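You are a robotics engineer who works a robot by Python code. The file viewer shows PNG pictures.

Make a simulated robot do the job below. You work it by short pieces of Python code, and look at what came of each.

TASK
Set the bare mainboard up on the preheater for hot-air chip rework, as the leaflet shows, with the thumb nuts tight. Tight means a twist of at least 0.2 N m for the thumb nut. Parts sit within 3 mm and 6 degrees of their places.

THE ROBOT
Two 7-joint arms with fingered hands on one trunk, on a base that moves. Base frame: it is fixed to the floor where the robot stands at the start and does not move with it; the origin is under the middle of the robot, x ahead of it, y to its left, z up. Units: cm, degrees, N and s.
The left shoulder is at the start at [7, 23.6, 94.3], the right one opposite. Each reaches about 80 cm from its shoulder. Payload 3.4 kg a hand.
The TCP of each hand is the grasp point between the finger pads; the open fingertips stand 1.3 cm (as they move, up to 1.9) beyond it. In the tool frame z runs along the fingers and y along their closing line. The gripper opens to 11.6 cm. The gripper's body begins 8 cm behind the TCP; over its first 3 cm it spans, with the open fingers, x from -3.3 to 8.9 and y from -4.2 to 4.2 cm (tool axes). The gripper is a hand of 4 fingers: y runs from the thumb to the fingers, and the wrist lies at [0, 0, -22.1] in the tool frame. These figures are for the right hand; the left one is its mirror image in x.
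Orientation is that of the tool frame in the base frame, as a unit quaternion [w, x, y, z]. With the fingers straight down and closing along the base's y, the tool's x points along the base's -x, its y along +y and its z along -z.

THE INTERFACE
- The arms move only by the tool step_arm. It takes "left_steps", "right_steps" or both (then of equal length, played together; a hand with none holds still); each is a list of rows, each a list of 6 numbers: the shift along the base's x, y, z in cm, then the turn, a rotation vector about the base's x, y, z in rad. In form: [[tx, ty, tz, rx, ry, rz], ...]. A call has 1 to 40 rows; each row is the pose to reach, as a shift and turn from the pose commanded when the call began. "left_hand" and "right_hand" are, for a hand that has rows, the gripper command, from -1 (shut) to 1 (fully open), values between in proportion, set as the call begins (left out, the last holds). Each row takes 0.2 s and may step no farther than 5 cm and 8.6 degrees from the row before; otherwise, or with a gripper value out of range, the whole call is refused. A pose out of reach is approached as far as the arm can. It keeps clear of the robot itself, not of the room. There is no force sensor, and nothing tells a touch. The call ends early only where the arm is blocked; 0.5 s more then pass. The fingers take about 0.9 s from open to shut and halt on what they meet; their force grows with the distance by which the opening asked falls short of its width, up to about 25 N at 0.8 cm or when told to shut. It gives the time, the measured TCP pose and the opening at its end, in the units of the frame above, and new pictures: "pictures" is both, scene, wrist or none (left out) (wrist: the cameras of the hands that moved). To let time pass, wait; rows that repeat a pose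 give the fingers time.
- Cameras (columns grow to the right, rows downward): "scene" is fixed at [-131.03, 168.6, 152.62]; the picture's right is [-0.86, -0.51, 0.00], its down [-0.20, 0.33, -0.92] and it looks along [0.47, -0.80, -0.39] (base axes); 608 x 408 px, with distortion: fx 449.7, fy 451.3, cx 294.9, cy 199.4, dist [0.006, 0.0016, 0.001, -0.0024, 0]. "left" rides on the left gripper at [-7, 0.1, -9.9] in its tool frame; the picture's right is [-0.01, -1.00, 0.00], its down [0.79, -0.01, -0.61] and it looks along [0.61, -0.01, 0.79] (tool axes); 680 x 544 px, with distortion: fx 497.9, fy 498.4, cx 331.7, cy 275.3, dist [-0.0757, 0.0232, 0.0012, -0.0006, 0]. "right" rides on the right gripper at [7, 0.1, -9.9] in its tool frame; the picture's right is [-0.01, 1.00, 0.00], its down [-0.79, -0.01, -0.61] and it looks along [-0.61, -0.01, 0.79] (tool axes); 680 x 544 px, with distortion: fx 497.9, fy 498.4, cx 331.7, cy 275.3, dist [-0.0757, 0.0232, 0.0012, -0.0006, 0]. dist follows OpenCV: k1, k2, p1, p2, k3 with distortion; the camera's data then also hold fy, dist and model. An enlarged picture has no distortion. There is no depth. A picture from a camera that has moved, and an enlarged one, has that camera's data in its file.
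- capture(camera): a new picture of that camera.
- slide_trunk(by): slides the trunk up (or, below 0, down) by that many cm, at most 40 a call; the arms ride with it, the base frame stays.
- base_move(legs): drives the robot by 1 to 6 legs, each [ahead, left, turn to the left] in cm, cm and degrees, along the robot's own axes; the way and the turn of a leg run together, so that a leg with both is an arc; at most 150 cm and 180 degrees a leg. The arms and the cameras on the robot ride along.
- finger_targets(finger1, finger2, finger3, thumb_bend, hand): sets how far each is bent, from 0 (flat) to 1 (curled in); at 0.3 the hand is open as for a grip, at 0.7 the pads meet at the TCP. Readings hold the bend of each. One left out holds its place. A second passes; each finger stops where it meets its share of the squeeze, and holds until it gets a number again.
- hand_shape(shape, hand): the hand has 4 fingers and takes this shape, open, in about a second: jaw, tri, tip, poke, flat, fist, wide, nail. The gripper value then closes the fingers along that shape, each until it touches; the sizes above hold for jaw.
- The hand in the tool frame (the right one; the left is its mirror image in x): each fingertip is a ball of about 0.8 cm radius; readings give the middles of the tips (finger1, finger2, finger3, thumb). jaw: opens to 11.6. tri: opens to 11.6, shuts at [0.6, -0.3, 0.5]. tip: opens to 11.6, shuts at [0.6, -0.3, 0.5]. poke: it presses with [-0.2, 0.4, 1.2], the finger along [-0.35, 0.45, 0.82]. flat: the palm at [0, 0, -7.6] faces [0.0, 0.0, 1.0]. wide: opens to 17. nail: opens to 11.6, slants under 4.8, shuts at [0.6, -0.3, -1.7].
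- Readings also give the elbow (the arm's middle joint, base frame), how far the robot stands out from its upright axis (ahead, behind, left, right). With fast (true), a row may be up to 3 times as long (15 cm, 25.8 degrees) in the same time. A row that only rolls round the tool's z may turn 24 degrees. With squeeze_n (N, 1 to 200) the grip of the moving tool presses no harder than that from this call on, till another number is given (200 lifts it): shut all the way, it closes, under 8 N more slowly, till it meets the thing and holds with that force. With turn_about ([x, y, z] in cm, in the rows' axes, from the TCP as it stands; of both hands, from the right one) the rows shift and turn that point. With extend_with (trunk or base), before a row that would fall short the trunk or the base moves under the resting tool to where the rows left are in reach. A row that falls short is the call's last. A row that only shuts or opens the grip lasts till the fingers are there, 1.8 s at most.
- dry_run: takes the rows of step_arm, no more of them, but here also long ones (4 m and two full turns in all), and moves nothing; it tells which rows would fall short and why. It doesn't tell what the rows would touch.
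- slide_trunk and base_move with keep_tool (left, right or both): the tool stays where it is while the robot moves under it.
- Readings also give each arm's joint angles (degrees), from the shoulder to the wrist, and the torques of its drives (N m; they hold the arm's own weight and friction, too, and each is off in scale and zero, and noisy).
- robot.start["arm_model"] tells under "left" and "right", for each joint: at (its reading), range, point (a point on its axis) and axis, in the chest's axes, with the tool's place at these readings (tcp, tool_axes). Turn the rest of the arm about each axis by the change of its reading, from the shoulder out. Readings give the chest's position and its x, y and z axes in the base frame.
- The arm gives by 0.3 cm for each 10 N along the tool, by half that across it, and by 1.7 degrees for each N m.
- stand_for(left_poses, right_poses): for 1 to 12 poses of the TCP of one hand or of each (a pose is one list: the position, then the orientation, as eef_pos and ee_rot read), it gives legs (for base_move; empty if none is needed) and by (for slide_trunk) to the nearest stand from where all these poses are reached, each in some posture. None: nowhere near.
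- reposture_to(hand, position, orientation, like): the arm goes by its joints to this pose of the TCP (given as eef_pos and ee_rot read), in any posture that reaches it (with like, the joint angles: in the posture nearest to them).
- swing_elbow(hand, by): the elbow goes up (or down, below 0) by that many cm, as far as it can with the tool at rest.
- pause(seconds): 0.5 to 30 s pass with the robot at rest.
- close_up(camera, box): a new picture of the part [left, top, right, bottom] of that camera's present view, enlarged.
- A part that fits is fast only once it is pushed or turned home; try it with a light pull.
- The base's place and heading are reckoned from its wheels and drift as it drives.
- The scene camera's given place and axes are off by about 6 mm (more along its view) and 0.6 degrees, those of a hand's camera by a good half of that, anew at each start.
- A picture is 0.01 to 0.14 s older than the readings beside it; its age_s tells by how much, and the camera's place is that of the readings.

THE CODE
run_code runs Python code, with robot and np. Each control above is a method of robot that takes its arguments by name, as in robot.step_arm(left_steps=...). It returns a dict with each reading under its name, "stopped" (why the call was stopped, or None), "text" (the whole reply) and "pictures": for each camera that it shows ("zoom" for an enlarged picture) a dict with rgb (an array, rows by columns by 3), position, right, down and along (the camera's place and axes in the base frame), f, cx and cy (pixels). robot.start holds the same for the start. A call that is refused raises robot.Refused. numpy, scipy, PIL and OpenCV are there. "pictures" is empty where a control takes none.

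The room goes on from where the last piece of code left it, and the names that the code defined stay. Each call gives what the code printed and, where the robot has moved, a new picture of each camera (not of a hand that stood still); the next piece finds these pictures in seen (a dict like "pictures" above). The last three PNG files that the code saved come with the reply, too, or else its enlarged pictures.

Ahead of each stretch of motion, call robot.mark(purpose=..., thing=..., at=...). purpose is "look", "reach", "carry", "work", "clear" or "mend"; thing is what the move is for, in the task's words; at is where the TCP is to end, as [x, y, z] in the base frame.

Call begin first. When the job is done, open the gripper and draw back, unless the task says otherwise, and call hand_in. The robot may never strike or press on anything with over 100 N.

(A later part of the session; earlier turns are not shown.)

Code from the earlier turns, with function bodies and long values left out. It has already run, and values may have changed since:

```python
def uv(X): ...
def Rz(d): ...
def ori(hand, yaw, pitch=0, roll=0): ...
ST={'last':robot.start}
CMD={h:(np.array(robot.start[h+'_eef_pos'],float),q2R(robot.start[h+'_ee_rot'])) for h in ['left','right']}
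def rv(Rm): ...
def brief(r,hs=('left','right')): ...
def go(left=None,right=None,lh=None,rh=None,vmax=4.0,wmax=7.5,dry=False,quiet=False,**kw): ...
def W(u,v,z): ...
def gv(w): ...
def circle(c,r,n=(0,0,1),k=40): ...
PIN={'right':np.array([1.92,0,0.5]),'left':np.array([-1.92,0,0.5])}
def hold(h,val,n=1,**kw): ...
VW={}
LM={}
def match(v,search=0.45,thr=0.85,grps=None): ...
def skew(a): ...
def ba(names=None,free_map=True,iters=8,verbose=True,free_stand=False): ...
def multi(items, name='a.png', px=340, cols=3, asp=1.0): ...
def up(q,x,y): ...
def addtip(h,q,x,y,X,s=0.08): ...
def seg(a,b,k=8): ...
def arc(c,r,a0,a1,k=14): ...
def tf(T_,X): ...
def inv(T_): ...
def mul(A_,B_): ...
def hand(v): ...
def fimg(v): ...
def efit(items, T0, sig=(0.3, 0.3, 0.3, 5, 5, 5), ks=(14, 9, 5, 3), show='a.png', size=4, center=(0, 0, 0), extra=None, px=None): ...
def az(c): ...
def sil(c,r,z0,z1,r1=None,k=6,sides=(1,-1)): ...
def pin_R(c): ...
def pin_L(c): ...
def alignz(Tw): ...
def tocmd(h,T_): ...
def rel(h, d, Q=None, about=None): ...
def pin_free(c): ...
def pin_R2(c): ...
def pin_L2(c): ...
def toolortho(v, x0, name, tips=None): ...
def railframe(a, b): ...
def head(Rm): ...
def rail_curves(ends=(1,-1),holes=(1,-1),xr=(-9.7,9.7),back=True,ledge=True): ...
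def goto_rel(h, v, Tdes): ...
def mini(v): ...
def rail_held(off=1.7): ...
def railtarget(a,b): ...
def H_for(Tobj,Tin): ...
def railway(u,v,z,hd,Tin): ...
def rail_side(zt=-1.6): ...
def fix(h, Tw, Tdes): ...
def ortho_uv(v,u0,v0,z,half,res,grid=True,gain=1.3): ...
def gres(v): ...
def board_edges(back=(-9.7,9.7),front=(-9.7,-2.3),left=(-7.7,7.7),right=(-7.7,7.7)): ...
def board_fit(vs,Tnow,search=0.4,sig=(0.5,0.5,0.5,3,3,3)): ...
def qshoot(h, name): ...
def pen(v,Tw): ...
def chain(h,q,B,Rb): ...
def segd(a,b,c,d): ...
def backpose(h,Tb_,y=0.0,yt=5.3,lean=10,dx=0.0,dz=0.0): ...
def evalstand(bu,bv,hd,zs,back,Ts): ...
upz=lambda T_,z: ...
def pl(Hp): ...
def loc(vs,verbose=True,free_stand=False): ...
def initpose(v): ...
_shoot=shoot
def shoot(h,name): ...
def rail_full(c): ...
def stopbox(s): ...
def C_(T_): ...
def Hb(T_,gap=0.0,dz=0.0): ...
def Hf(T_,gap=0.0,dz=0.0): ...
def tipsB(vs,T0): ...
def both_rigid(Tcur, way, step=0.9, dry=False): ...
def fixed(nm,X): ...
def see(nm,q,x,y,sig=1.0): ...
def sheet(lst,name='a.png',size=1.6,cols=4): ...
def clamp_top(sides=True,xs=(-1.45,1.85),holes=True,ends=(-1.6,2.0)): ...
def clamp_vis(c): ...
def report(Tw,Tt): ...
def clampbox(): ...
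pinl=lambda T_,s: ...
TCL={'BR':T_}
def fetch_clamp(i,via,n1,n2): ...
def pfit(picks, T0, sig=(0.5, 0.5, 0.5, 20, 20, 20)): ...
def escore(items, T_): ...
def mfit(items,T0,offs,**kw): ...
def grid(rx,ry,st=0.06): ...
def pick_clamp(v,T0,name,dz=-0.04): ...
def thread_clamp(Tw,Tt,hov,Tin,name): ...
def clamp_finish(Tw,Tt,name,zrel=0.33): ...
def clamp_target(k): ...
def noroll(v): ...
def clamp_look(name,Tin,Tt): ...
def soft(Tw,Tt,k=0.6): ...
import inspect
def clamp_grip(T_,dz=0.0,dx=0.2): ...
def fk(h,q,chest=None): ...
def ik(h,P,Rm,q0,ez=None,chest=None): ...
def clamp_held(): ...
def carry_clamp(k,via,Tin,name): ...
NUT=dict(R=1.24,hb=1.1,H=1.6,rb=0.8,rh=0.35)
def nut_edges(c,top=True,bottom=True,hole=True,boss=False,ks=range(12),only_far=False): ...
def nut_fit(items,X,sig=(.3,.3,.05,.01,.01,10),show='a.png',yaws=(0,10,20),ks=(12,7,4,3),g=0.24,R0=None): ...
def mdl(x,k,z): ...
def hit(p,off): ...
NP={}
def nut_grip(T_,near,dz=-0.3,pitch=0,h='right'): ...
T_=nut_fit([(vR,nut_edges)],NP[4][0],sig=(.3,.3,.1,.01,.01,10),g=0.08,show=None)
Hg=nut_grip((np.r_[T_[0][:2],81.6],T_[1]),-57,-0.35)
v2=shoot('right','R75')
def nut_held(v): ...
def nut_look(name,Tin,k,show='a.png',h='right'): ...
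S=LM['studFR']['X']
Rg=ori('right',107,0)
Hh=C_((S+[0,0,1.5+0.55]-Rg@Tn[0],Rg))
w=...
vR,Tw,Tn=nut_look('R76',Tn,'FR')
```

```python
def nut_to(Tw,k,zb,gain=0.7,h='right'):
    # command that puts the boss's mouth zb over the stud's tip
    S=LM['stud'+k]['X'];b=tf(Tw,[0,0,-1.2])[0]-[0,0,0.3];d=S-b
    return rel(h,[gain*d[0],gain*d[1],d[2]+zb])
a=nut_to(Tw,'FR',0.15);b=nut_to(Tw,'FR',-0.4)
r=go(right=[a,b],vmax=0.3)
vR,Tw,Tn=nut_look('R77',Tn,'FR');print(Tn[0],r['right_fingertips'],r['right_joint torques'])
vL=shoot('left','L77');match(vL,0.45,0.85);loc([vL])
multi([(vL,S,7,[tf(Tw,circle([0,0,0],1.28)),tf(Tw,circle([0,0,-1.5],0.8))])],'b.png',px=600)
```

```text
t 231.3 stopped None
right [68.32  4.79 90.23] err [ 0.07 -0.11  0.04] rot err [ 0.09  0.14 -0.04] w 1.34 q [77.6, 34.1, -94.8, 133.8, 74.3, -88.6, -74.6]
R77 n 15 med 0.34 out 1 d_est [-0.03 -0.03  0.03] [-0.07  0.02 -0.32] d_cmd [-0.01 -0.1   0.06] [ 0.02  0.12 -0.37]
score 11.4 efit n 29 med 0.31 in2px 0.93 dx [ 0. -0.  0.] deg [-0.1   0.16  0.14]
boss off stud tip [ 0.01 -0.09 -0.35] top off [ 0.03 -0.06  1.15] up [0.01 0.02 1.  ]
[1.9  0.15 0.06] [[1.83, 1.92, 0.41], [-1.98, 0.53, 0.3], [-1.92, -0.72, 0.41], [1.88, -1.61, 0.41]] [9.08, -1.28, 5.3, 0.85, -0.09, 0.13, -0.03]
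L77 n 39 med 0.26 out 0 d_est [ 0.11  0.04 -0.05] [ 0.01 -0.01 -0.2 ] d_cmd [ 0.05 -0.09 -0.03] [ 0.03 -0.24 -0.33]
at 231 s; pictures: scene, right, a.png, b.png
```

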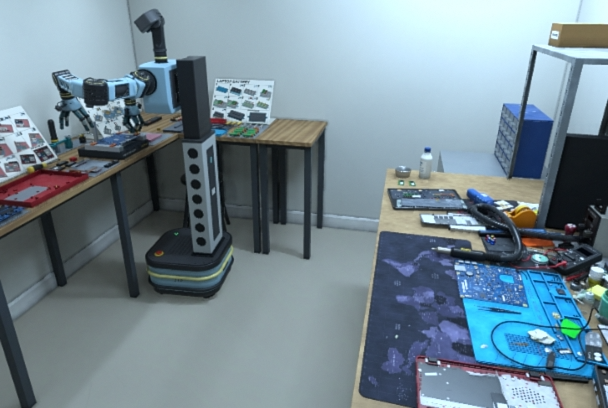

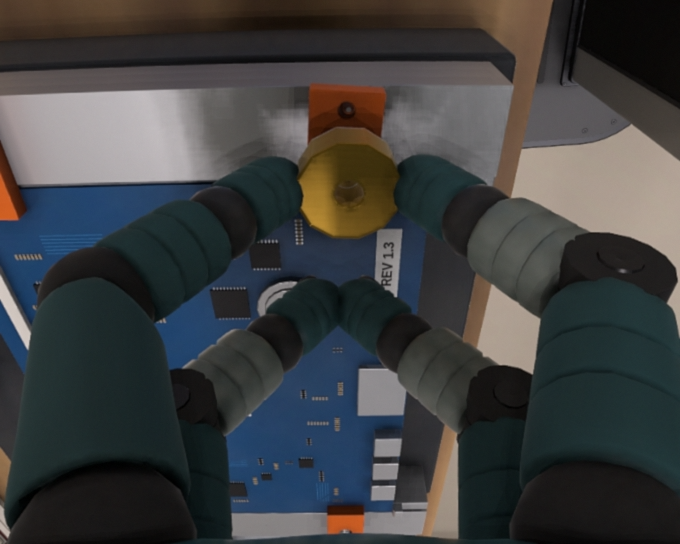

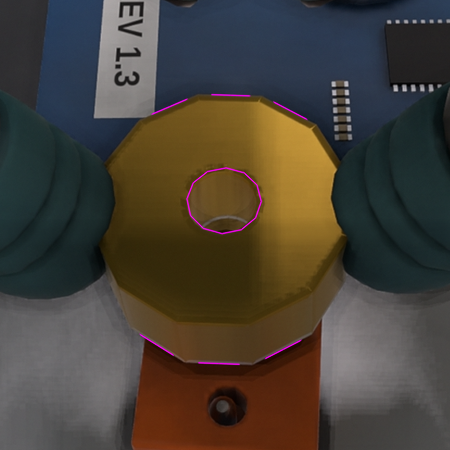

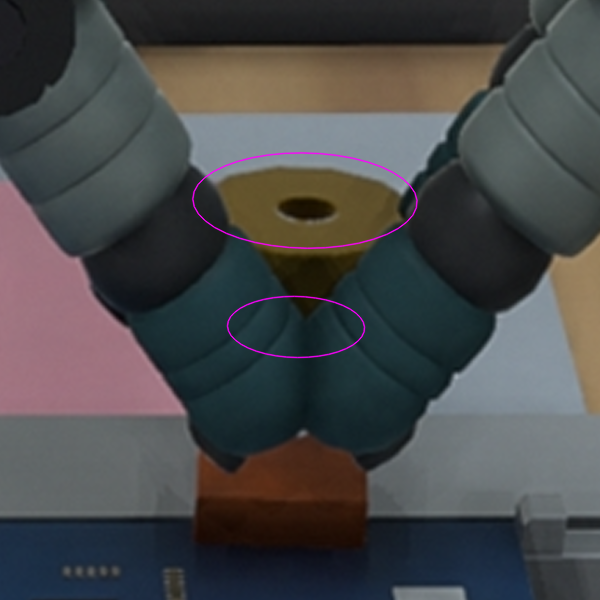

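```python
r=go(right=[rel('right',W(-0.01,0.04,-0.6))],vmax=0.3)
vR,Tw,Tn=nut_look('R78',Tn,'FR');print(Tn[0],r['right_fingertips'],r['right_joint torques'])
vL=shoot('left','L78');match(vL,0.45,0.85);loc([vL])
multi([(vL,S,7,[tf(Tw,circle([0,0,0],1.28)),tf(Tw,circle([0,0,0],0.36))])],'b.png',px=600)
```

```text
t 232.2 stopped None
right [68.28  4.81 89.61] err [ 0.05 -0.13  0.02] rot err [ 0.09  0.14 -0.04] w 1.33 q [76.9, 33.9, -95.6, 133.4, 73.1, -88.0, -74.7]
R78 n 14 med 0.39 out 0 d_est [ 0.02 -0.01 -0.03] [-0.02  0.04 -0.28] d_cmd [-0.02 -0.11 -0.02] [ 0.11  0.16 -0.34]
score 11.5 efit n 29 med 0.35 in2px 0.93 dx [-0.  0.  0.] deg [-0.02 -0.12 -0.1 ]
boss off stud tip [ 0.01 -0.09 -1.05] top off [ 0.02 -0.05  0.45] up [0.01 0.03 1.  ]
[1.93 0.14 0.07] [[1.83, 1.92, 0.41], [-1.98, 0.53, 0.3], [-1.92, -0.72, 0.41], [1.88, -1.61, 0.41]] [9.42, -0.29, 5.42, 1.45, -0.08, 0.32, 0.02]
L78 n 38 med 0.25 out 0 d_est [ 0.11  0.04 -0.05] [ 0.02 -0.01 -0.19] d_cmd [ 0.06 -0.1  -0.04] [ 0.03 -0.24 -0.33]
at 232 s; pictures: scene, right, a.png, b.png
```

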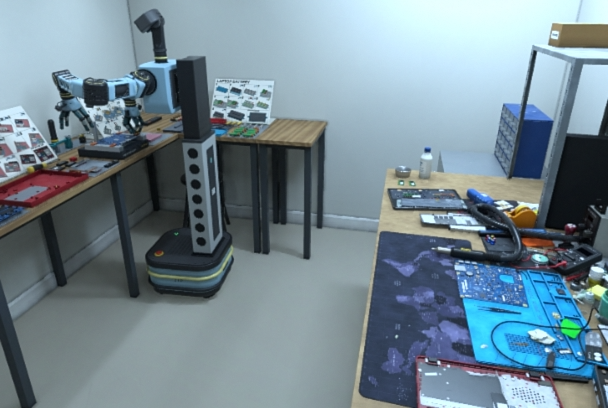

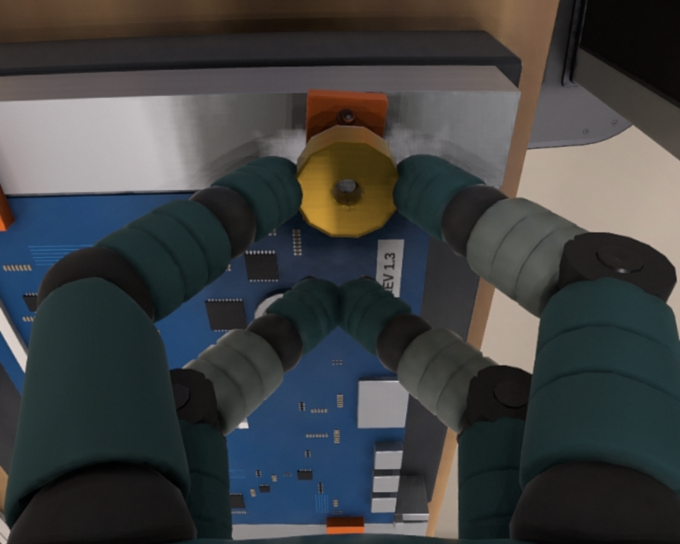

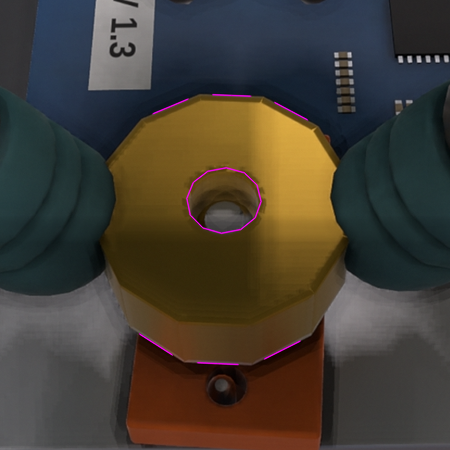

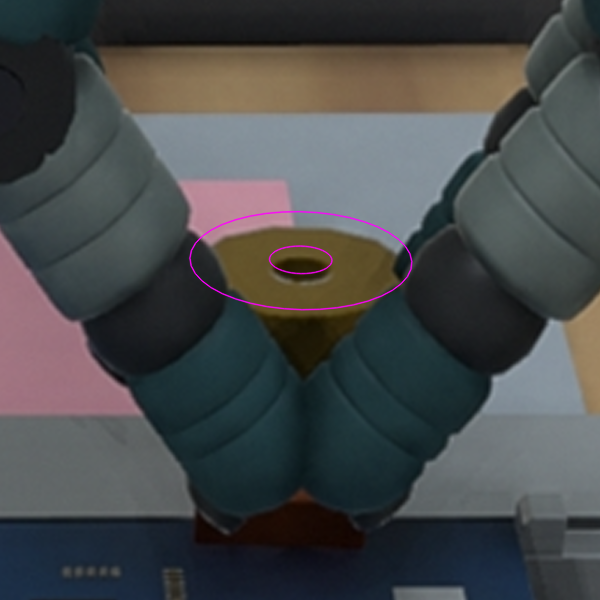

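```python
r=go(right=[rel('right',W(0,0.02,-0.35))],vmax=0.2)
vR,Tw,Tn=nut_look('R79',Tn,'FR');print(Tn[0],r['right_fingertips'],r['right_joint torques'])
vL=shoot('left','L79');match(vL,0.45,0.85);loc([vL])
multi([(vL,S,7,[tf(Tw,circle([0,0,0],1.28)),tf(Tw,circle([0,0,0],0.36))])],'b.png',px=600)
```

```text
t 232.8 stopped None
right [68.18  4.69 89.53] err [-0.05 -0.27  0.29] rot err [ 0.09  0.14 -0.04] w 1.33 q [76.8, 33.8, -95.7, 133.3, 72.8, -88.0, -74.7]
R79 n 14 med 0.37 out 1 d_est [ 0.04  0.06 -0.02] [-0.03  0.   -0.26] d_cmd [-0.03 -0.12  0.23] [ 0.08  0.11 -0.33]
score 11.6 efit n 28 med 0.41 in2px 1.00 dx [-0.01  0.01 -0.03] deg [-0.14  0.04  0.14]
boss off stud tip [ 0.01 -0.07 -1.25] top off [0.03 0.03 0.25] up [0.02 0.07 1.  ]
[1.86 0.12 0.17] [[1.83, 1.92, 0.41], [-1.98, 0.53, 0.3], [-1.92, -0.72, 0.41], [1.88, -1.61, 0.41]] [8.48, -1.74, 3.99, 0.57, -0.1, 0.47, 0.0]
L79 n 39 med 0.25 out 0 d_est [ 0.11  0.04 -0.05] [ 0.03 -0.03 -0.19] d_cmd [ 0.04 -0.12 -0.01] [ 0.05 -0.27 -0.32]
at 233 s; pictures: scene, a.png, b.png
```

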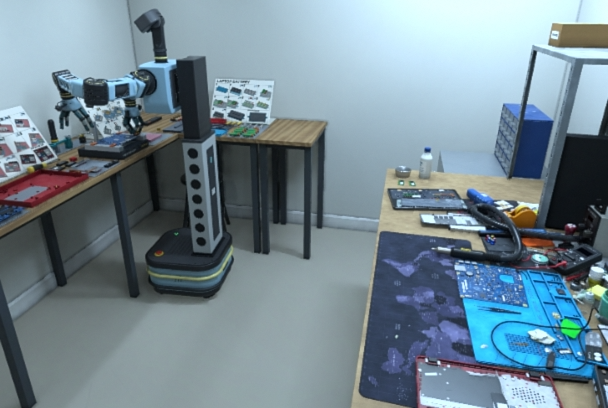

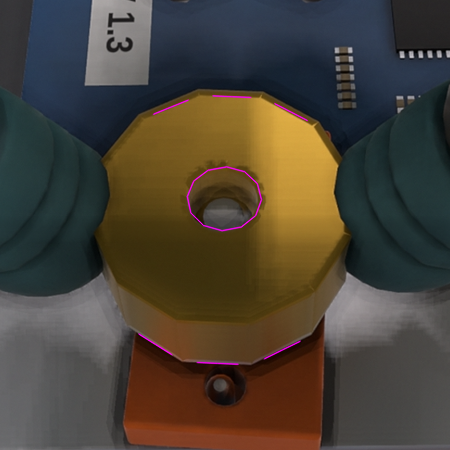

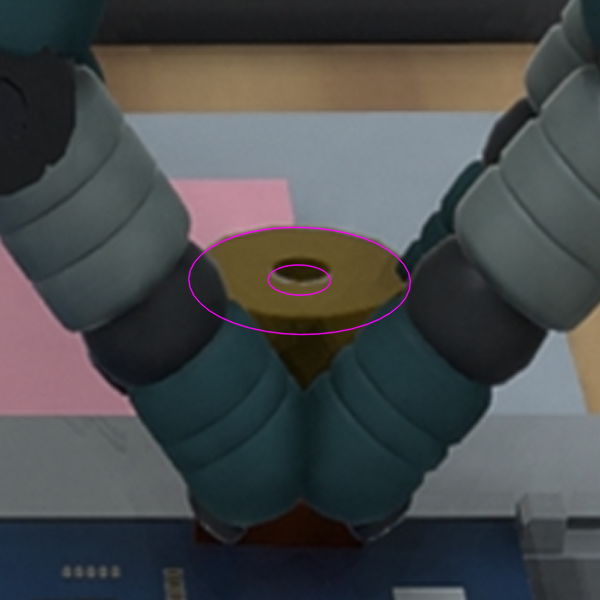

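```python
def twist_way(h,deg,dz=0,pin=None,dxy=(0,0),step=8.0,z0=0,start=None):
    P,Rm=start or CMD[h];pin=PIN[h] if pin is None else pin;c=P+Rm@pin;n=int(np.ceil(abs(deg)/step));w=[]
    for k in range(1,n+1):
        s=k/n;R_=Rz(deg*s)@Rm;w.append((c+np.r_[np.array(dxy)*min(1,3*s),z0*min(1,k/2)+dz*s]-R_@pin,R_))
    return w
def play(h,w,val=None,quiet=False,**kw):
    P0,R0=CMD[h];rows=[[float(x) for x in np.r_[P-P0,rv(R_@R0.T)]] for P,R_ in w]
    a={h+'_steps':rows}
    if val is not None: a[h+'_hand']=val
    r=robot.step_arm(**a,**kw);ST['last']=r;CMD[h]=w[-1]
    if not quiet: brief(r,[h])
    if r['stopped']: print('STOPPED',r['text'])
    return r
pinN=np.array([1.9,0.14,0.3])
robot.mark(purpose='work',thing='screw the thumb nut down',at=CMD['right'][0].round(1).tolist())
w=twist_way('right',-176,-0.04,pinN,z0=0.12)
r=play('right',w);print(r['right_fingertips'],r['right_joint torques'])
vR=shoot('right','R80');match(vR,0.45,0.85);loc([vR])
vL=shoot('left','L80');match(vL,0.45,0.85);loc([vL])
multi([(vR,S-[0,0,.3],5,[circle(S+[0,0,.35],1.28),circle(S+[0,0,.35],0.36)]),(vL,S,7,[circle(S+[0,0,.35],1.28),circle(S+[0,0,.35],0.36)])],'b.png',px=520)
```

```text
t 237.7 stopped None
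right [69.05  1.14 89.4 ] err [-0.14 -0.13  0.08] rot err [-0.05  0.11  0.07] w 1.33 q [58.8, 42.9, -80.6, 138.8, 65.7, -98.5, 93.0]
[[1.83, 1.92, 0.41], [-1.98, 0.53, 0.3], [-1.92, -0.72, 0.41], [1.88, -1.61, 0.41]] [7.36, 1.02, 4.42, 1.8, 0.15, 0.24, 0.07]
R80 n 2 med 0.21 out 0 d_est [ 0.07 -0.06  0.01] [-0.   -0.01 -0.03] d_cmd [-0.05 -0.1   0.12] [-0.03  0.08  0.04]
L80 n 39 med 0.26 out 0 d_est [ 0.11  0.04 -0.05] [ 0.01 -0.01 -0.19] d_cmd [ 0.06 -0.1  -0.04] [ 0.02 -0.24 -0.32]
at 238 s; pictures: scene, right, b.png
```

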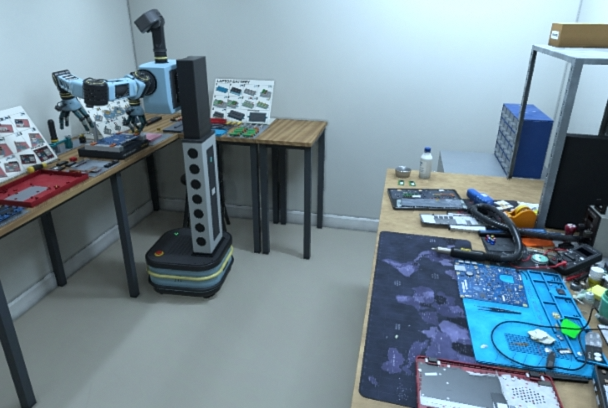

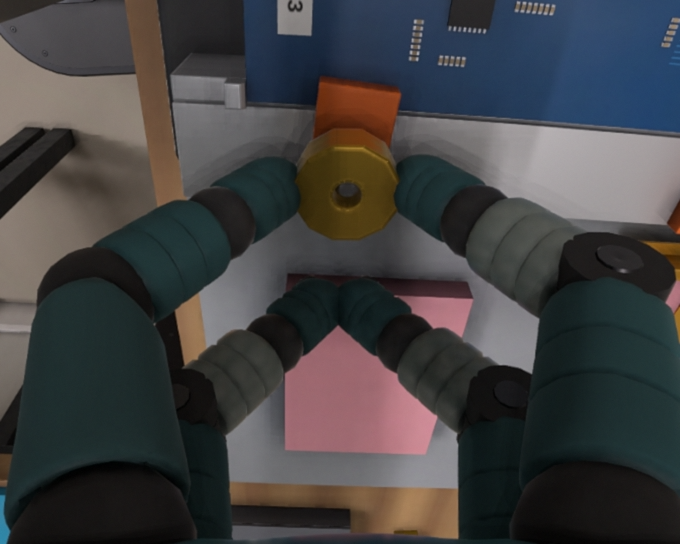

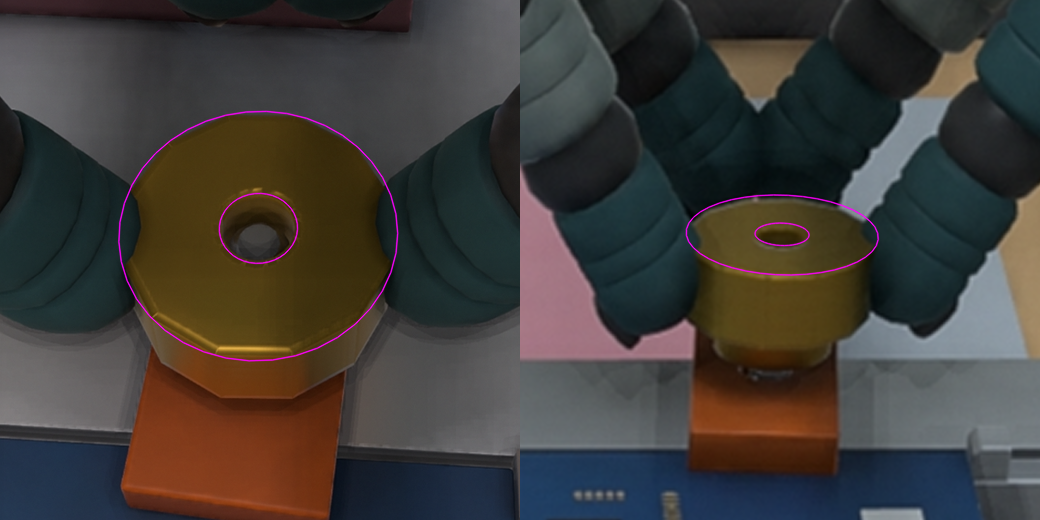

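```python
def play_twist(h,deg,dz=0,pin=None,step=20,val=None,pre=0,z0=0,dxy=(0,0),quiet=False,**kw):
    P0,R0=CMD[h];pin=pinN if pin is None else pin;n=int(np.ceil(abs(deg)/step));ab=R0@pin
    rows=[[0.]*6]*pre
    for k in range(1,n+1):
        s=k/n;rows.append([float(x) for x in np.r_[np.array(dxy)*min(1,3*s),z0*min(1,k/2)+dz*s,0,0,np.radians(deg*s)]])
    a={h+'_steps':rows}
    if val is not None: a[h+'_hand']=val
    r=robot.step_arm(**a,turn_about=[float(x) for x in ab],**kw);ST['last']=r
    R_=Rz(deg)@R0;CMD[h]=(P0+ab+np.r_[dxy,z0+dz]-R_@pin,R_)
    if not quiet: brief(r,[h]);print('   tq',r[h+'_joint torques'],'tips',np.array(r[h+'_fingertips'])[[0,3]].tolist())
    if r['stopped']: print('STOPPED',r['text'])
    return r
try:
    r=play_twist('right',-66,-0.02,step=14)
except robot.Refused as e: print('refused',e)
```

```text
refused row 1 steps farther than a row can; nothing moved
at 238 s; pictures: scene
```

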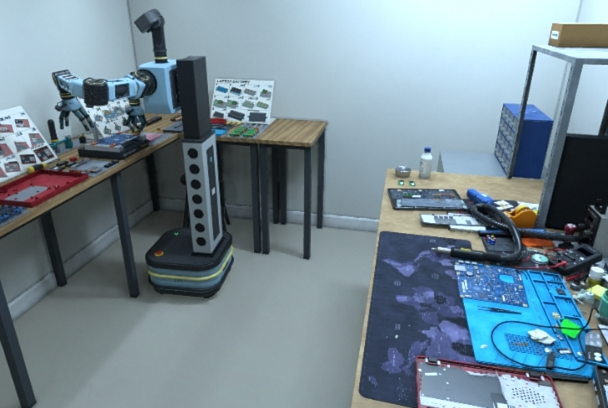

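```python
r=play_twist('right',-66,-0.02,step=14,fast=True)
def nutz(name,k,show='b.png',zs=0.3):
    vL=shoot('left',name);match(vL,0.45,0.85);loc([vL],verbose=0);S=LM['stud'+k]['X']
    multi([(vL,S-[0,0,.5],5,[circle(S+[0,0,zs],1.28),circle(S+[0,0,zs],0.36)])],show,px=500);return vL
if not r['stopped']:
    r=play_twist('right',330,0,step=22,val=gv(3.4),pre=1,fast=True)
    vL=nutz('L81','FR')
```

```text
t 239.3 stopped None
right [67.21  1.75 89.29] err [ 0.01 -0.11 -0.01] rot err [ 0.01  0.15 -0.2 ] w 1.31 q [51.1, 38.4, -75.9, 140.1, 61.5, -104.7, 161.0]
   tq [7.39, -0.42, 4.26, 1.25, -0.16, 0.24, 0.07] tips [[1.83, 1.92, 0.41], [1.88, -1.61, 0.41]]
t 243.9 stopped None
right [66.82  2.62 89.27] err [ 0.05 -0.12 -0.03] rot err [-0.05  0.02  0.31] w 3.49 q [85.2, 35.5, -104.1, 139.0, 74.5, -82.1, -158.4]
   tq [9.35, -1.27, 5.08, 0.97, 0.01, 0.02, -0.04] tips [[1.86, 2.47, 0.5], [1.78, -2.51, 0.36]]
at 244 s; pictures: scene, right, b.png
```

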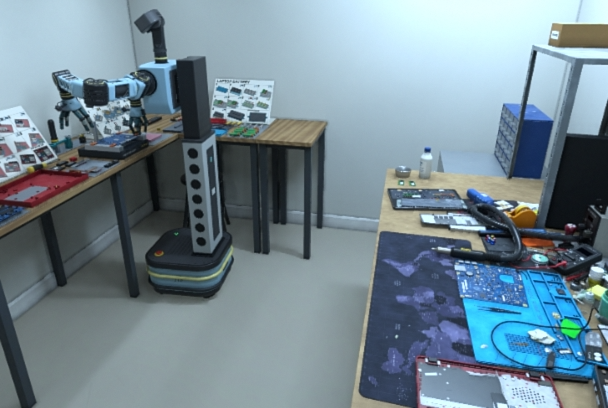

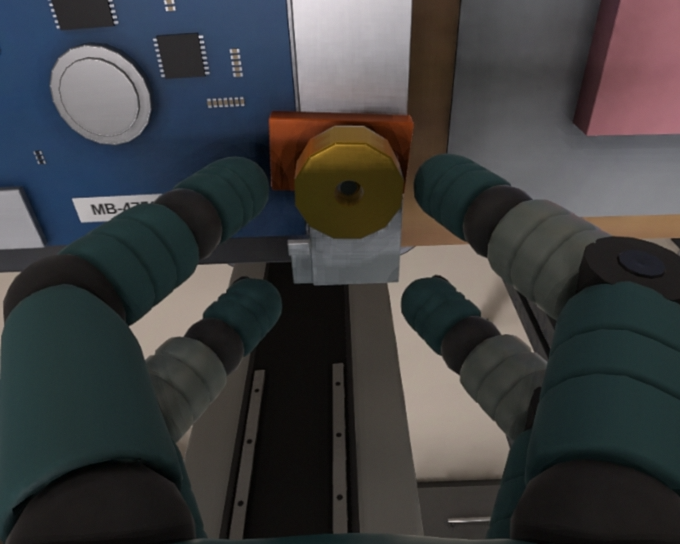

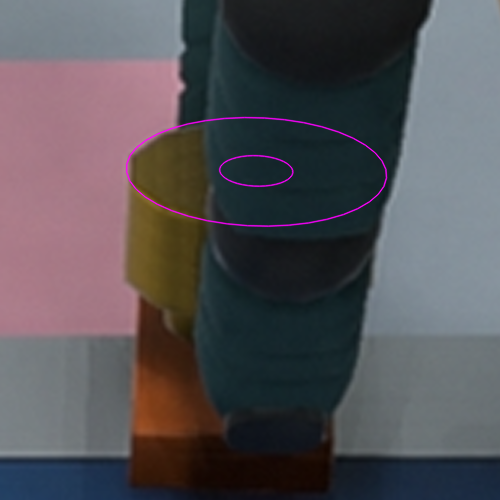

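```python
r=play_twist('right',-330,-0.09,step=18.4,val=-1,pre=1,fast=True,squeeze_n=6)
vR=shoot('right','R82');match(vR,0.45,0.85);loc([vR])
vL=shoot('left','L82');match(vL,0.45,0.85);loc([vL],verbose=0)
zs=0.2;multi([(vR,S-[0,0,.3],5,[circle(S+[0,0,zs],1.28),circle(S+[0,0,zs],0.36)]),(vL,S-[0,0,.5],5,[circle(S+[0,0,zs],1.28),circle(S+[0,0,zs],0.36)])],'b.png',px=520)
```

```text
t 249.3 stopped None
right [67.18  1.89 89.34] err [-0.02  0.03  0.13] rot err [0.05 0.04 0.16] w 1.36 q [51.2, 38.4, -76.2, 139.9, 61.4, -104.5, 160.8]
   tq [7.65, -0.83, 4.54, 1.95, -0.26, 0.42, 0.1] tips [[1.93, 1.93, 0.44], [1.82, -1.63, 0.36]]
R82 n 4 med 0.46 out 0 d_est [ 0.07 -0.1  -0.01] [-0.04 -0.03 -0.21] d_cmd [-0.02 -0.08  0.06] [-0.04  0.01 -0.06]
at 249 s; pictures: scene, right, b.png
```

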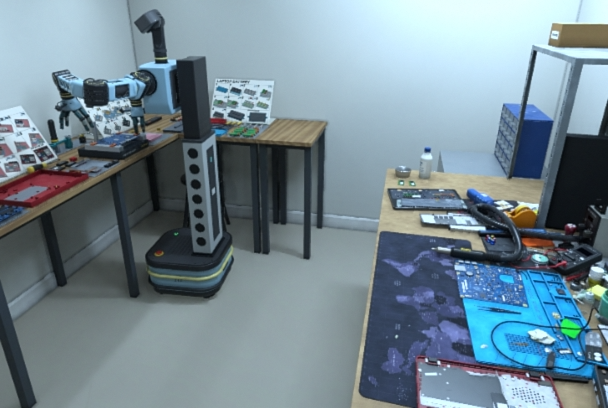

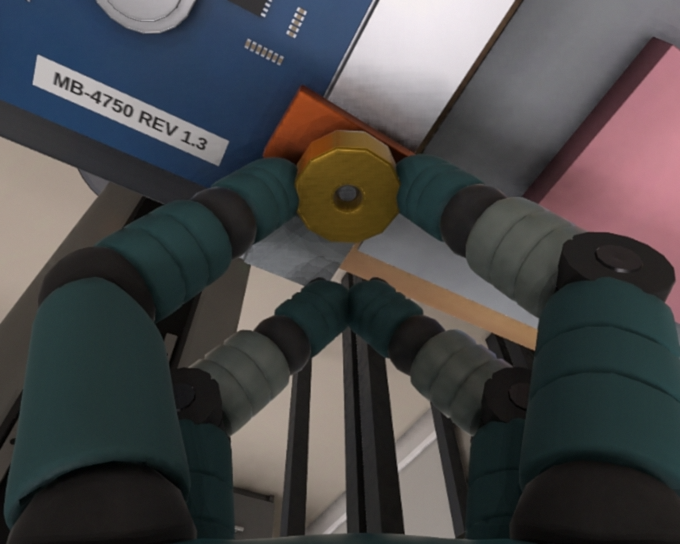

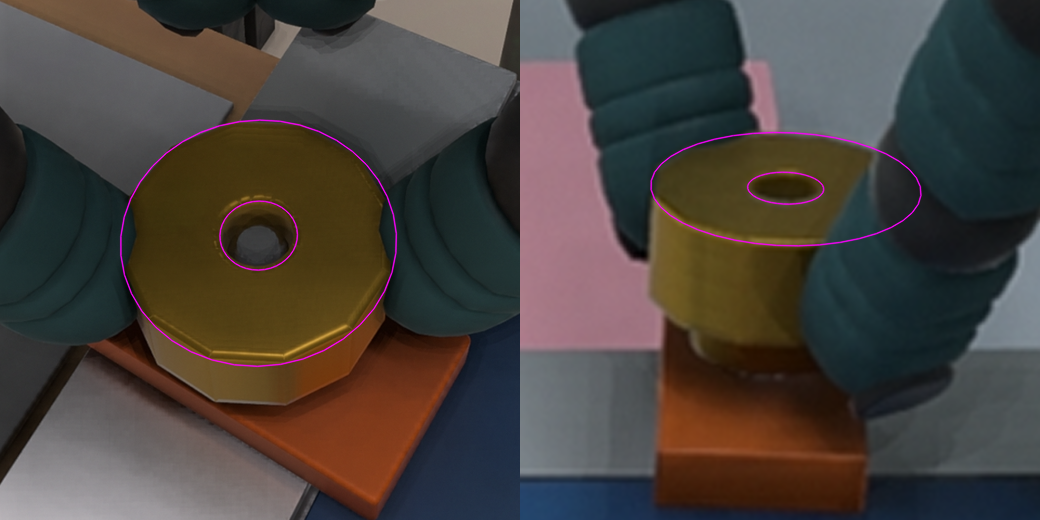

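```python
def cycle(h='right',deg=330,sq=6,step=18.4,dz=None):
    r=play_twist(h,deg,0,step=24,val=gv(3.4),pre=1,fast=True,quiet=True)
    if r['stopped']: return r
    return play_twist(h,-deg,-0.1*deg/360 if dz is None else dz,step=step,val=-1,pre=1,fast=True,squeeze_n=sq)
def nutshow(n,k,zs):
    S=LM['stud'+k]['X']
    vR=shoot('right','R%d'%n);match(vR,0.45,0.85);loc([vR],verbose=0)
    vL=shoot('left','L%d'%n);match(vL,0.45,0.85);loc([vL],verbose=0)
    ls=[circle(S+[0,0,zs],1.28),circle(S+[0,0,zs],0.36)]
    multi([(vR,S-[0,0,.3],5,ls),(vL,S-[0,0,.5],5,ls)],'b.png',px=520);return vR,vL
r=cycle()
if not r['stopped']: r=cycle()
vR,vL=nutshow(83,'FR',0.03)
```

```text
t 258.8 stopped None
right [67.13  1.7  89.14] err [-0.07 -0.16  0.03] rot err [-0.14  0.21 -0.05] w 1.3 q [51.1, 38.5, -76.2, 139.8, 61.4, -104.4, 160.8]
   tq [7.05, -0.99, 4.22, 2.23, 0.03, 0.31, 0.07] tips [[1.88, 1.92, 0.49], [1.78, -1.72, 0.42]]
t 268.1 stopped None
right [67.11  1.8  88.97] err [-0.09 -0.06 -0.05] rot err [-0.4   0.23  0.05] w 1.29 q [51.5, 38.5, -76.6, 139.8, 61.7, -104.3, 161.0]
   tq [8.09, -0.92, 4.84, 1.98, -0.15, 0.07, 0.09] tips [[1.89, 1.92, 0.39], [1.8, -1.54, 0.4]]
at 268 s; pictures: scene, b.png
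```

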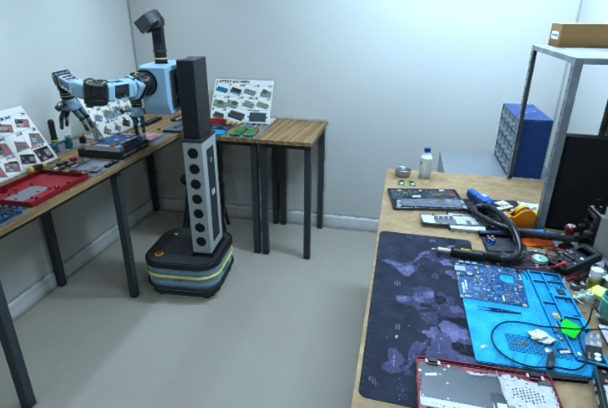

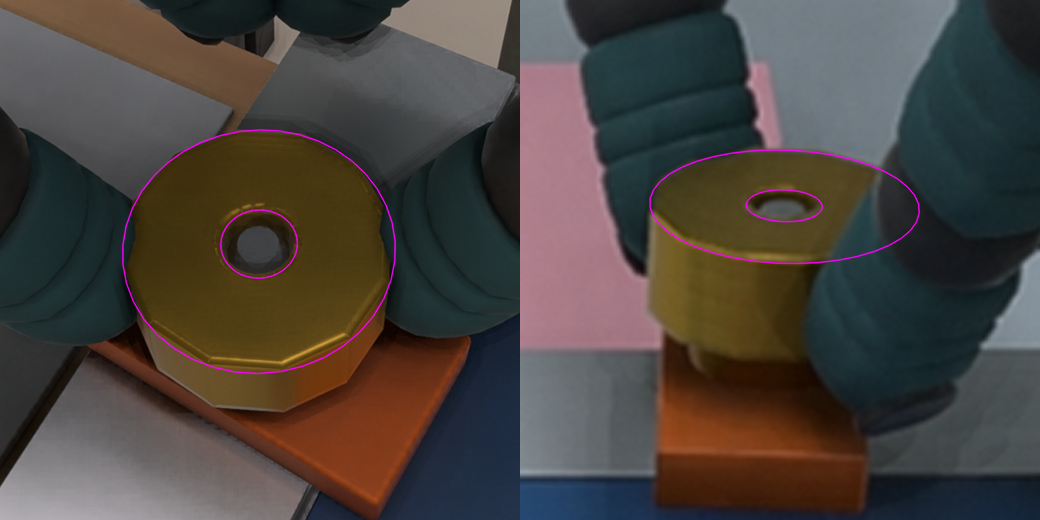

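```python
def nut_yaw(name,k,zs,h='right'):
    v=shoot(h,name);match(v,0.45,0.85);loc([v],verbose=0);S=LM['stud'+k]['X']
    T_=nut_fit([(v,nut_held(v))],S+[0,0,zs],sig=(.1,.1,.05,.01,.01,10),g=0.08,show='b.png')
    print('nut yaw in hand %.1f'%((head(T_[1])-head(v['R'])+15)%30-15),'abs %.1f'%(head(T_[1])%30),'off',uv(T_[0]-S));return v,T_
vR,T_=nut_yaw('R84','FR',0.03)
r=play_twist('right',330,0.04,step=24,val=gv(3.4),pre=1,fast=True)
r=play_twist('right',-120,-0.03,step=15,val=-1,pre=1,fast=True,squeeze_n=14)
vR,T_=nut_yaw('R85','FR',0.0)
```

```text
score 11.2 efit n 29 med 0.36 in2px 0.76 dx [0.   0.   0.01] deg [ 0.   -0.    0.25]
nut yaw in hand -4.7 abs 10.2 off [0.04 0.01 0.14]
t 272.5 stopped None
right [66.69  2.66 88.89] err [-0.08 -0.08 -0.17] rot err [-0.15 -0.11  0.06] w 3.56 q [85.1, 35.4, -104.5, 138.7, 74.0, -81.8, -158.1]
   tq [9.37, -0.83, 4.59, 1.13, 0.06, 0.04, 0.01] tips [[1.84, 2.51, 0.48], [1.84, -2.46, 0.38]]
t 275.5 stopped None
right [69.16  4.79 89.08] err [-0.11 -0.1   0.05] rot err [0.14 0.1  0.02] w 1.38 q [75.4, 35.1, -94.4, 132.2, 72.5, -88.6, -45.4]
   tq [8.62, -0.1, 4.61, 1.58, 0.49, 0.01, 0.1] tips [[1.89, 1.75, 0.41], [1.83, -1.59, 0.29]]
score 11.2 efit n 21 med 0.43 in2px 0.86 dx [ 0.    0.02 -0.02] deg [-0.    0.    0.05]
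nut yaw in hand -10.3 abs 4.5 off [0.03 0.02 0.01]
at 275 s; pictures: scene, right, b.png
```

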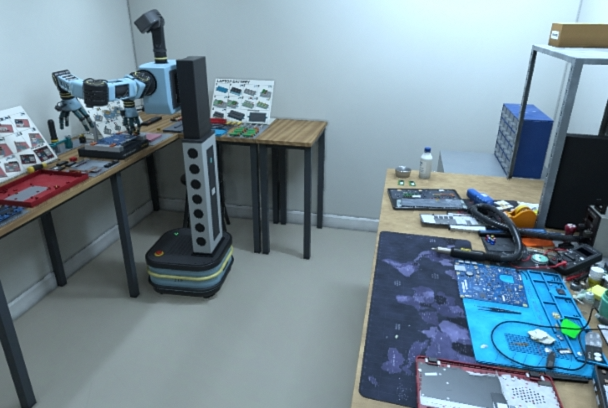

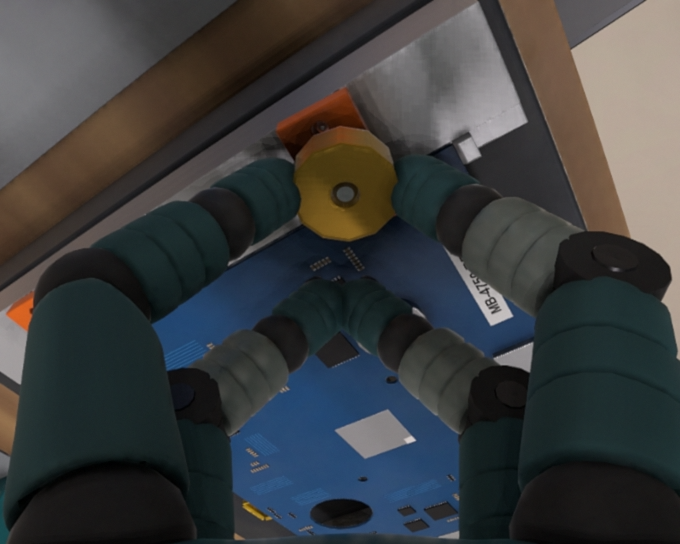

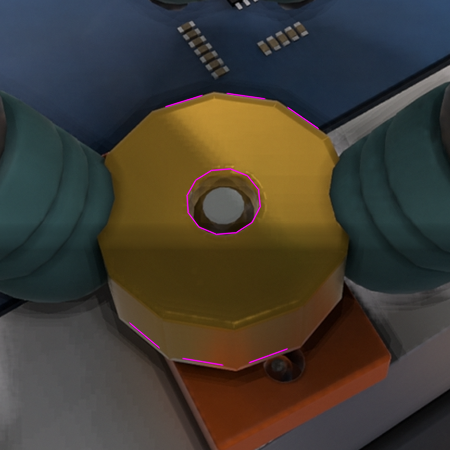

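```python
r=play_twist('right',-90,-0.025,step=13,fast=True)
vR,T_=nut_yaw('R86','FR',-0.02)
```

```text
t 277.4 stopped None
right [70.43  2.31 88.98] err [-0.01 -0.16 -0.03] rot err [ 0.03 -0.05 -0.16] w 1.38 q [66.5, 41.8, -86.4, 135.1, 68.9, -93.6, 39.0]
   tq [8.33, 1.07, 4.71, 1.69, 0.21, 0.03, 0.07] tips [[1.89, 1.75, 0.41], [1.83, -1.59, 0.29]]
score 10.8 efit n 28 med 0.51 in2px 0.71 dx [-0.    0.    0.01] deg [ 0.    0.   -0.12]
nut yaw in hand -9.5 abs 5.2 off [-0.01 -0.01  0.05]
at 277 s; pictures: scene, right, b.png
```

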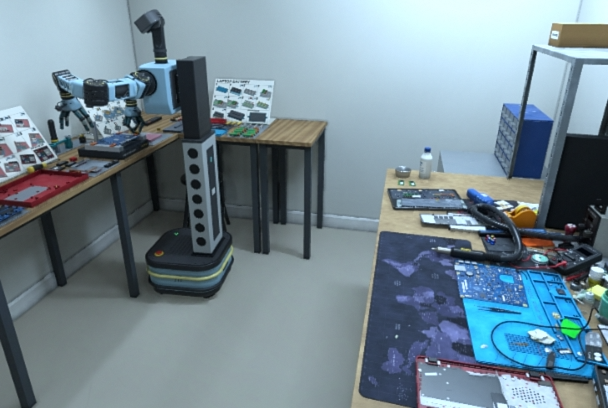

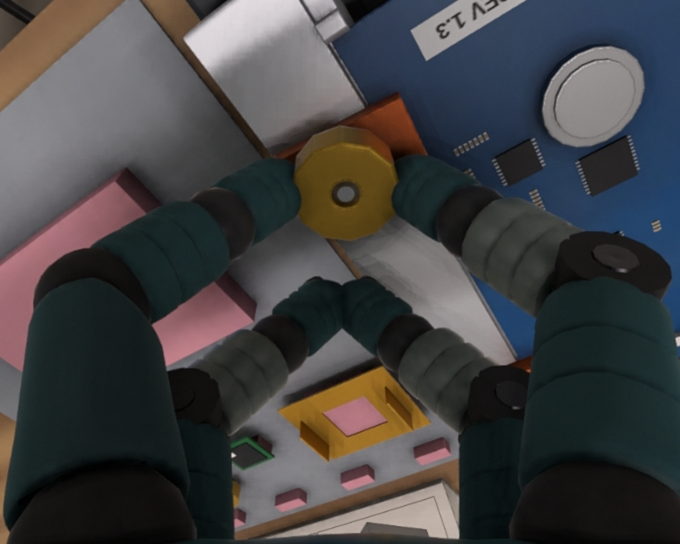

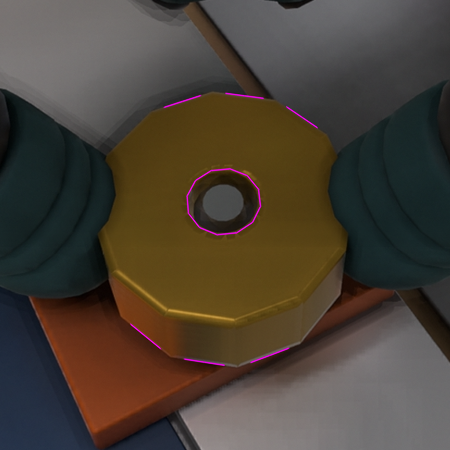

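```python
r=play_twist('right',-60,-0.015,step=12,fast=True)
vR,T_=nut_yaw('R87','FR',-0.03)
```

```text
t 278.9 stopped None
right [68.93  1.12 89.03] err [-0.07 -0.1   0.04] rot err [ 0.05  0.04 -0.17] w 1.37 q [59.6, 43.0, -81.7, 139.1, 65.7, -97.9, 99.8]
   tq [7.32, -0.65, 4.2, 1.72, 0.42, 0.21, 0.04] tips [[1.89, 1.75, 0.41], [1.83, -1.59, 0.29]]
score 10.5 efit n 28 med 0.26 in2px 0.71 dx [-0.    0.    0.01] deg [ 0.   -0.    0.03]
nut yaw in hand -8.8 abs 6.0 off [0.   0.01 0.06]
at 279 s; pictures: scene, right, b.png
```

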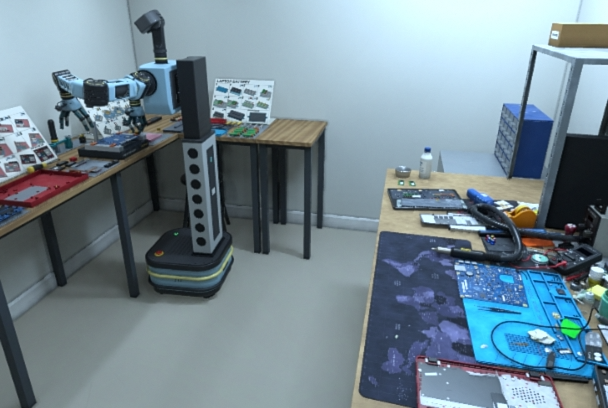

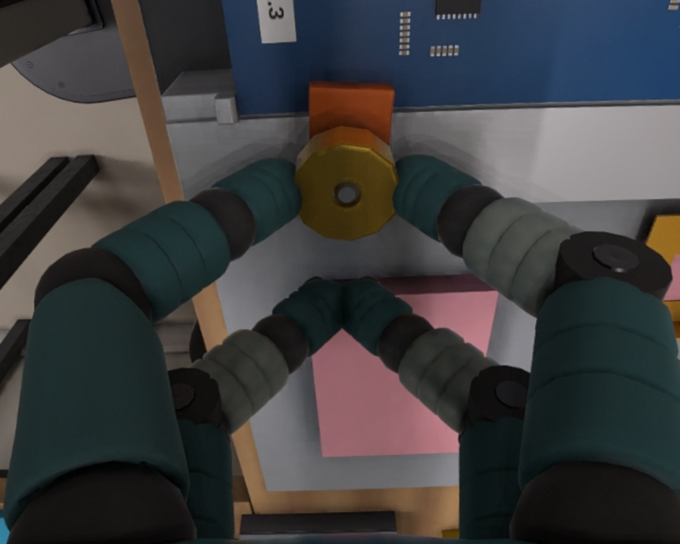

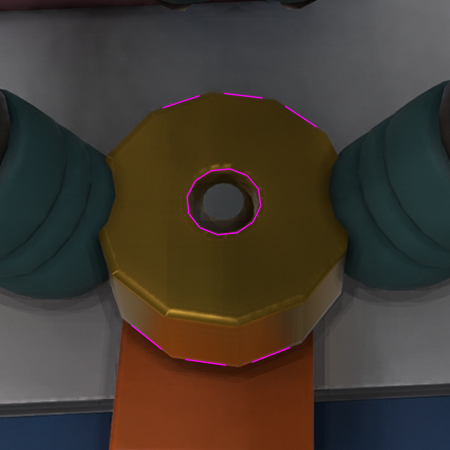

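```python
vL=shoot('left','L87');match(vL,0.45,0.85);loc([vL],verbose=0)
def zoomshot(h,v,X,size,name):
    # sharp close-up round a map point; returns a view dict in the map frame
    pic=robot.capture(camera=h)['pictures'][h] if False else None
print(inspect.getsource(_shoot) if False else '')
zs=-0.04;ls=[circle(S+[0,0,zs],1.28),circle(S+[0,0,zs],0.36),circle(S+[0,0,zs-1.5],0.8),circle(np.r_[S[:2],87.45],0.8)]
multi([(VW['L80'],S-[0,0,.8],3.6),(vL,S-[0,0,.8],3.6),(VW['L80'],S-[0,0,.8],3.6,ls),(vL,S-[0,0,.8],3.6,ls)],'b.png',px=480,cols=2)
print(uv(TCL['FR'][0]),[uv(TCL[k][0]) for k in TCL])
```

```text
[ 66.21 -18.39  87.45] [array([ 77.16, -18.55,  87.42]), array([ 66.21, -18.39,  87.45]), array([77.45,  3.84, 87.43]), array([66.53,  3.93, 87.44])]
at 279 s; pictures: b.png
```

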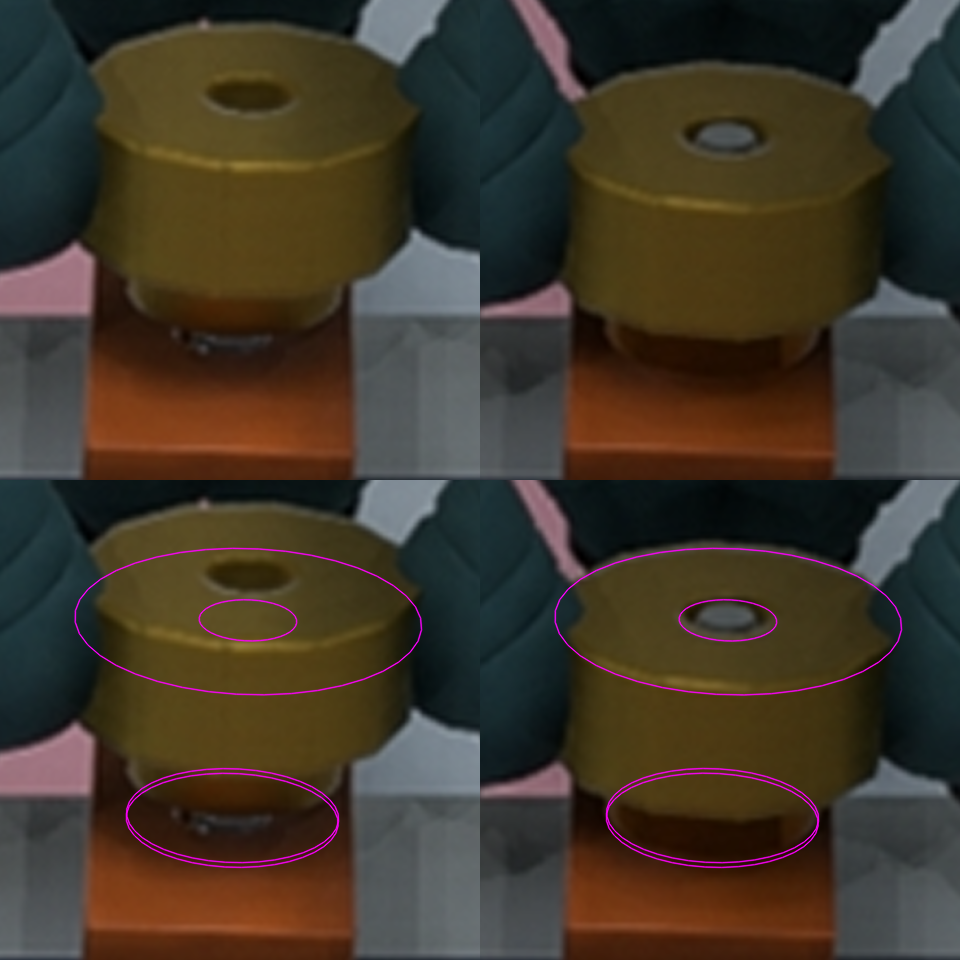

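```python
r=play_twist('right',-60,-0.015,step=15,fast=True)
r=play_twist('right',325,0.05,step=24,val=gv(3.4),pre=1,fast=True)
r=play_twist('right',-180,-0.045,step=15,val=-1,pre=1,fast=True,squeeze_n=14)
vR,T_=nut_yaw('R88','FR',-0.05)
```

```text
t 280.3 stopped None
right [67.14  1.71 88.95] err [-0.06 -0.15 -0.03] rot err [-0.2   0.06 -0.05] w 1.37 q [51.2, 38.4, -76.4, 139.9, 61.3, -104.5, 161.0]
   tq [7.58, -1.66, 3.95, 2.1, 0.19, 0.68, -0.08] tips [[1.89, 1.75, 0.41], [1.83, -1.59, 0.29]]
t 284.6 stopped None
right [66.77  2.79 89.34] err [ 0.02 -0.12  0.31] rot err [-0.15 -0.1   0.12] w 3.39 q [85.2, 35.2, -104.3, 138.6, 74.3, -81.9, -153.3]
   tq [9.54, -0.81, 4.66, 0.51, -0.05, 0.05, -0.03] tips [[1.93, 2.49, 0.5], [1.81, -2.46, 0.5]]
t 288.2 stopped None
right [70.63  3.18 88.98] err [ 0.09 -0.1  -0.  ] rot err [0.04 0.09 0.12] w 1.66 q [69.6, 40.0, -88.8, 133.6, 70.3, -91.9, 14.6]
   tq [8.59, 0.02, 5.52, 0.78, -0.09, 0.27, 0.22] tips [[1.87, 1.82, 0.36], [1.72, -1.61, 0.43]]
score 10.2 efit n 26 med 0.44 in2px 0.77 dx [-0.    0.    0.01] deg [0. 0. 0.]
nut yaw in hand 0.7 abs 10.8 off [-0.01  0.01  0.01]
at 288 s; pictures: scene, right, b.png
```

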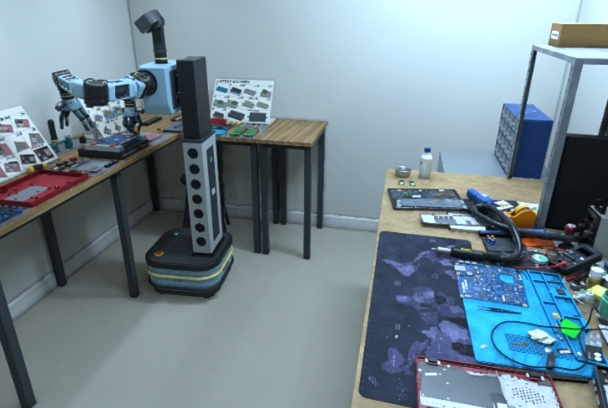

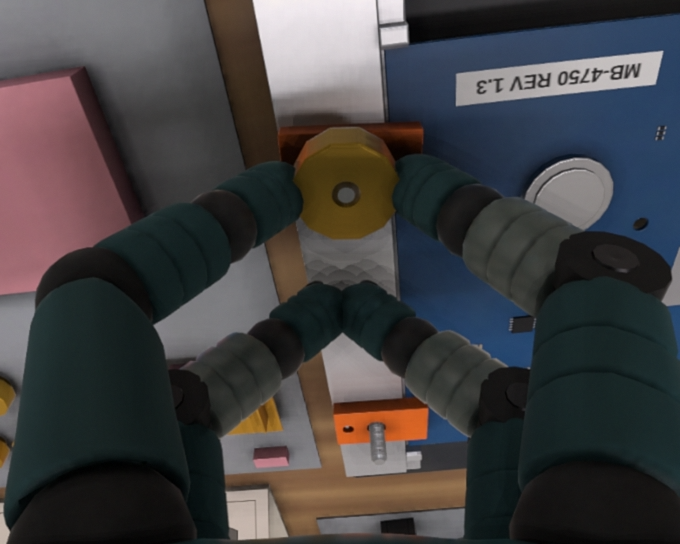

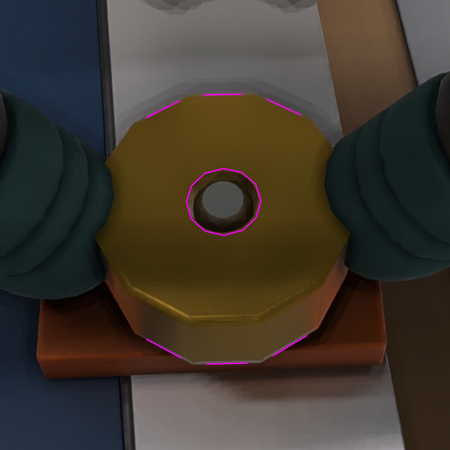

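```python
for i in range(6):
    c=robot.capture(camera='scene');print(c.get('right_joint torques'),list(c.keys())[:6] if i==0 else '')
vL=shoot('left','L88');match(vL,0.45,0.85);loc([vL],verbose=0)
multi([(VW['L87'],S-[0,0,.8],3.6),(vL,S-[0,0,.8],3.6),(VW['R87'],S,1.5),(VW['R88'],S,1.5)],'b.png',px=480,cols=2)
```

```text
None ['stopped', 'text', 'taken', 'pictures']
None 
None 
None 
None 
None
at 288 s; pictures: b.png
```

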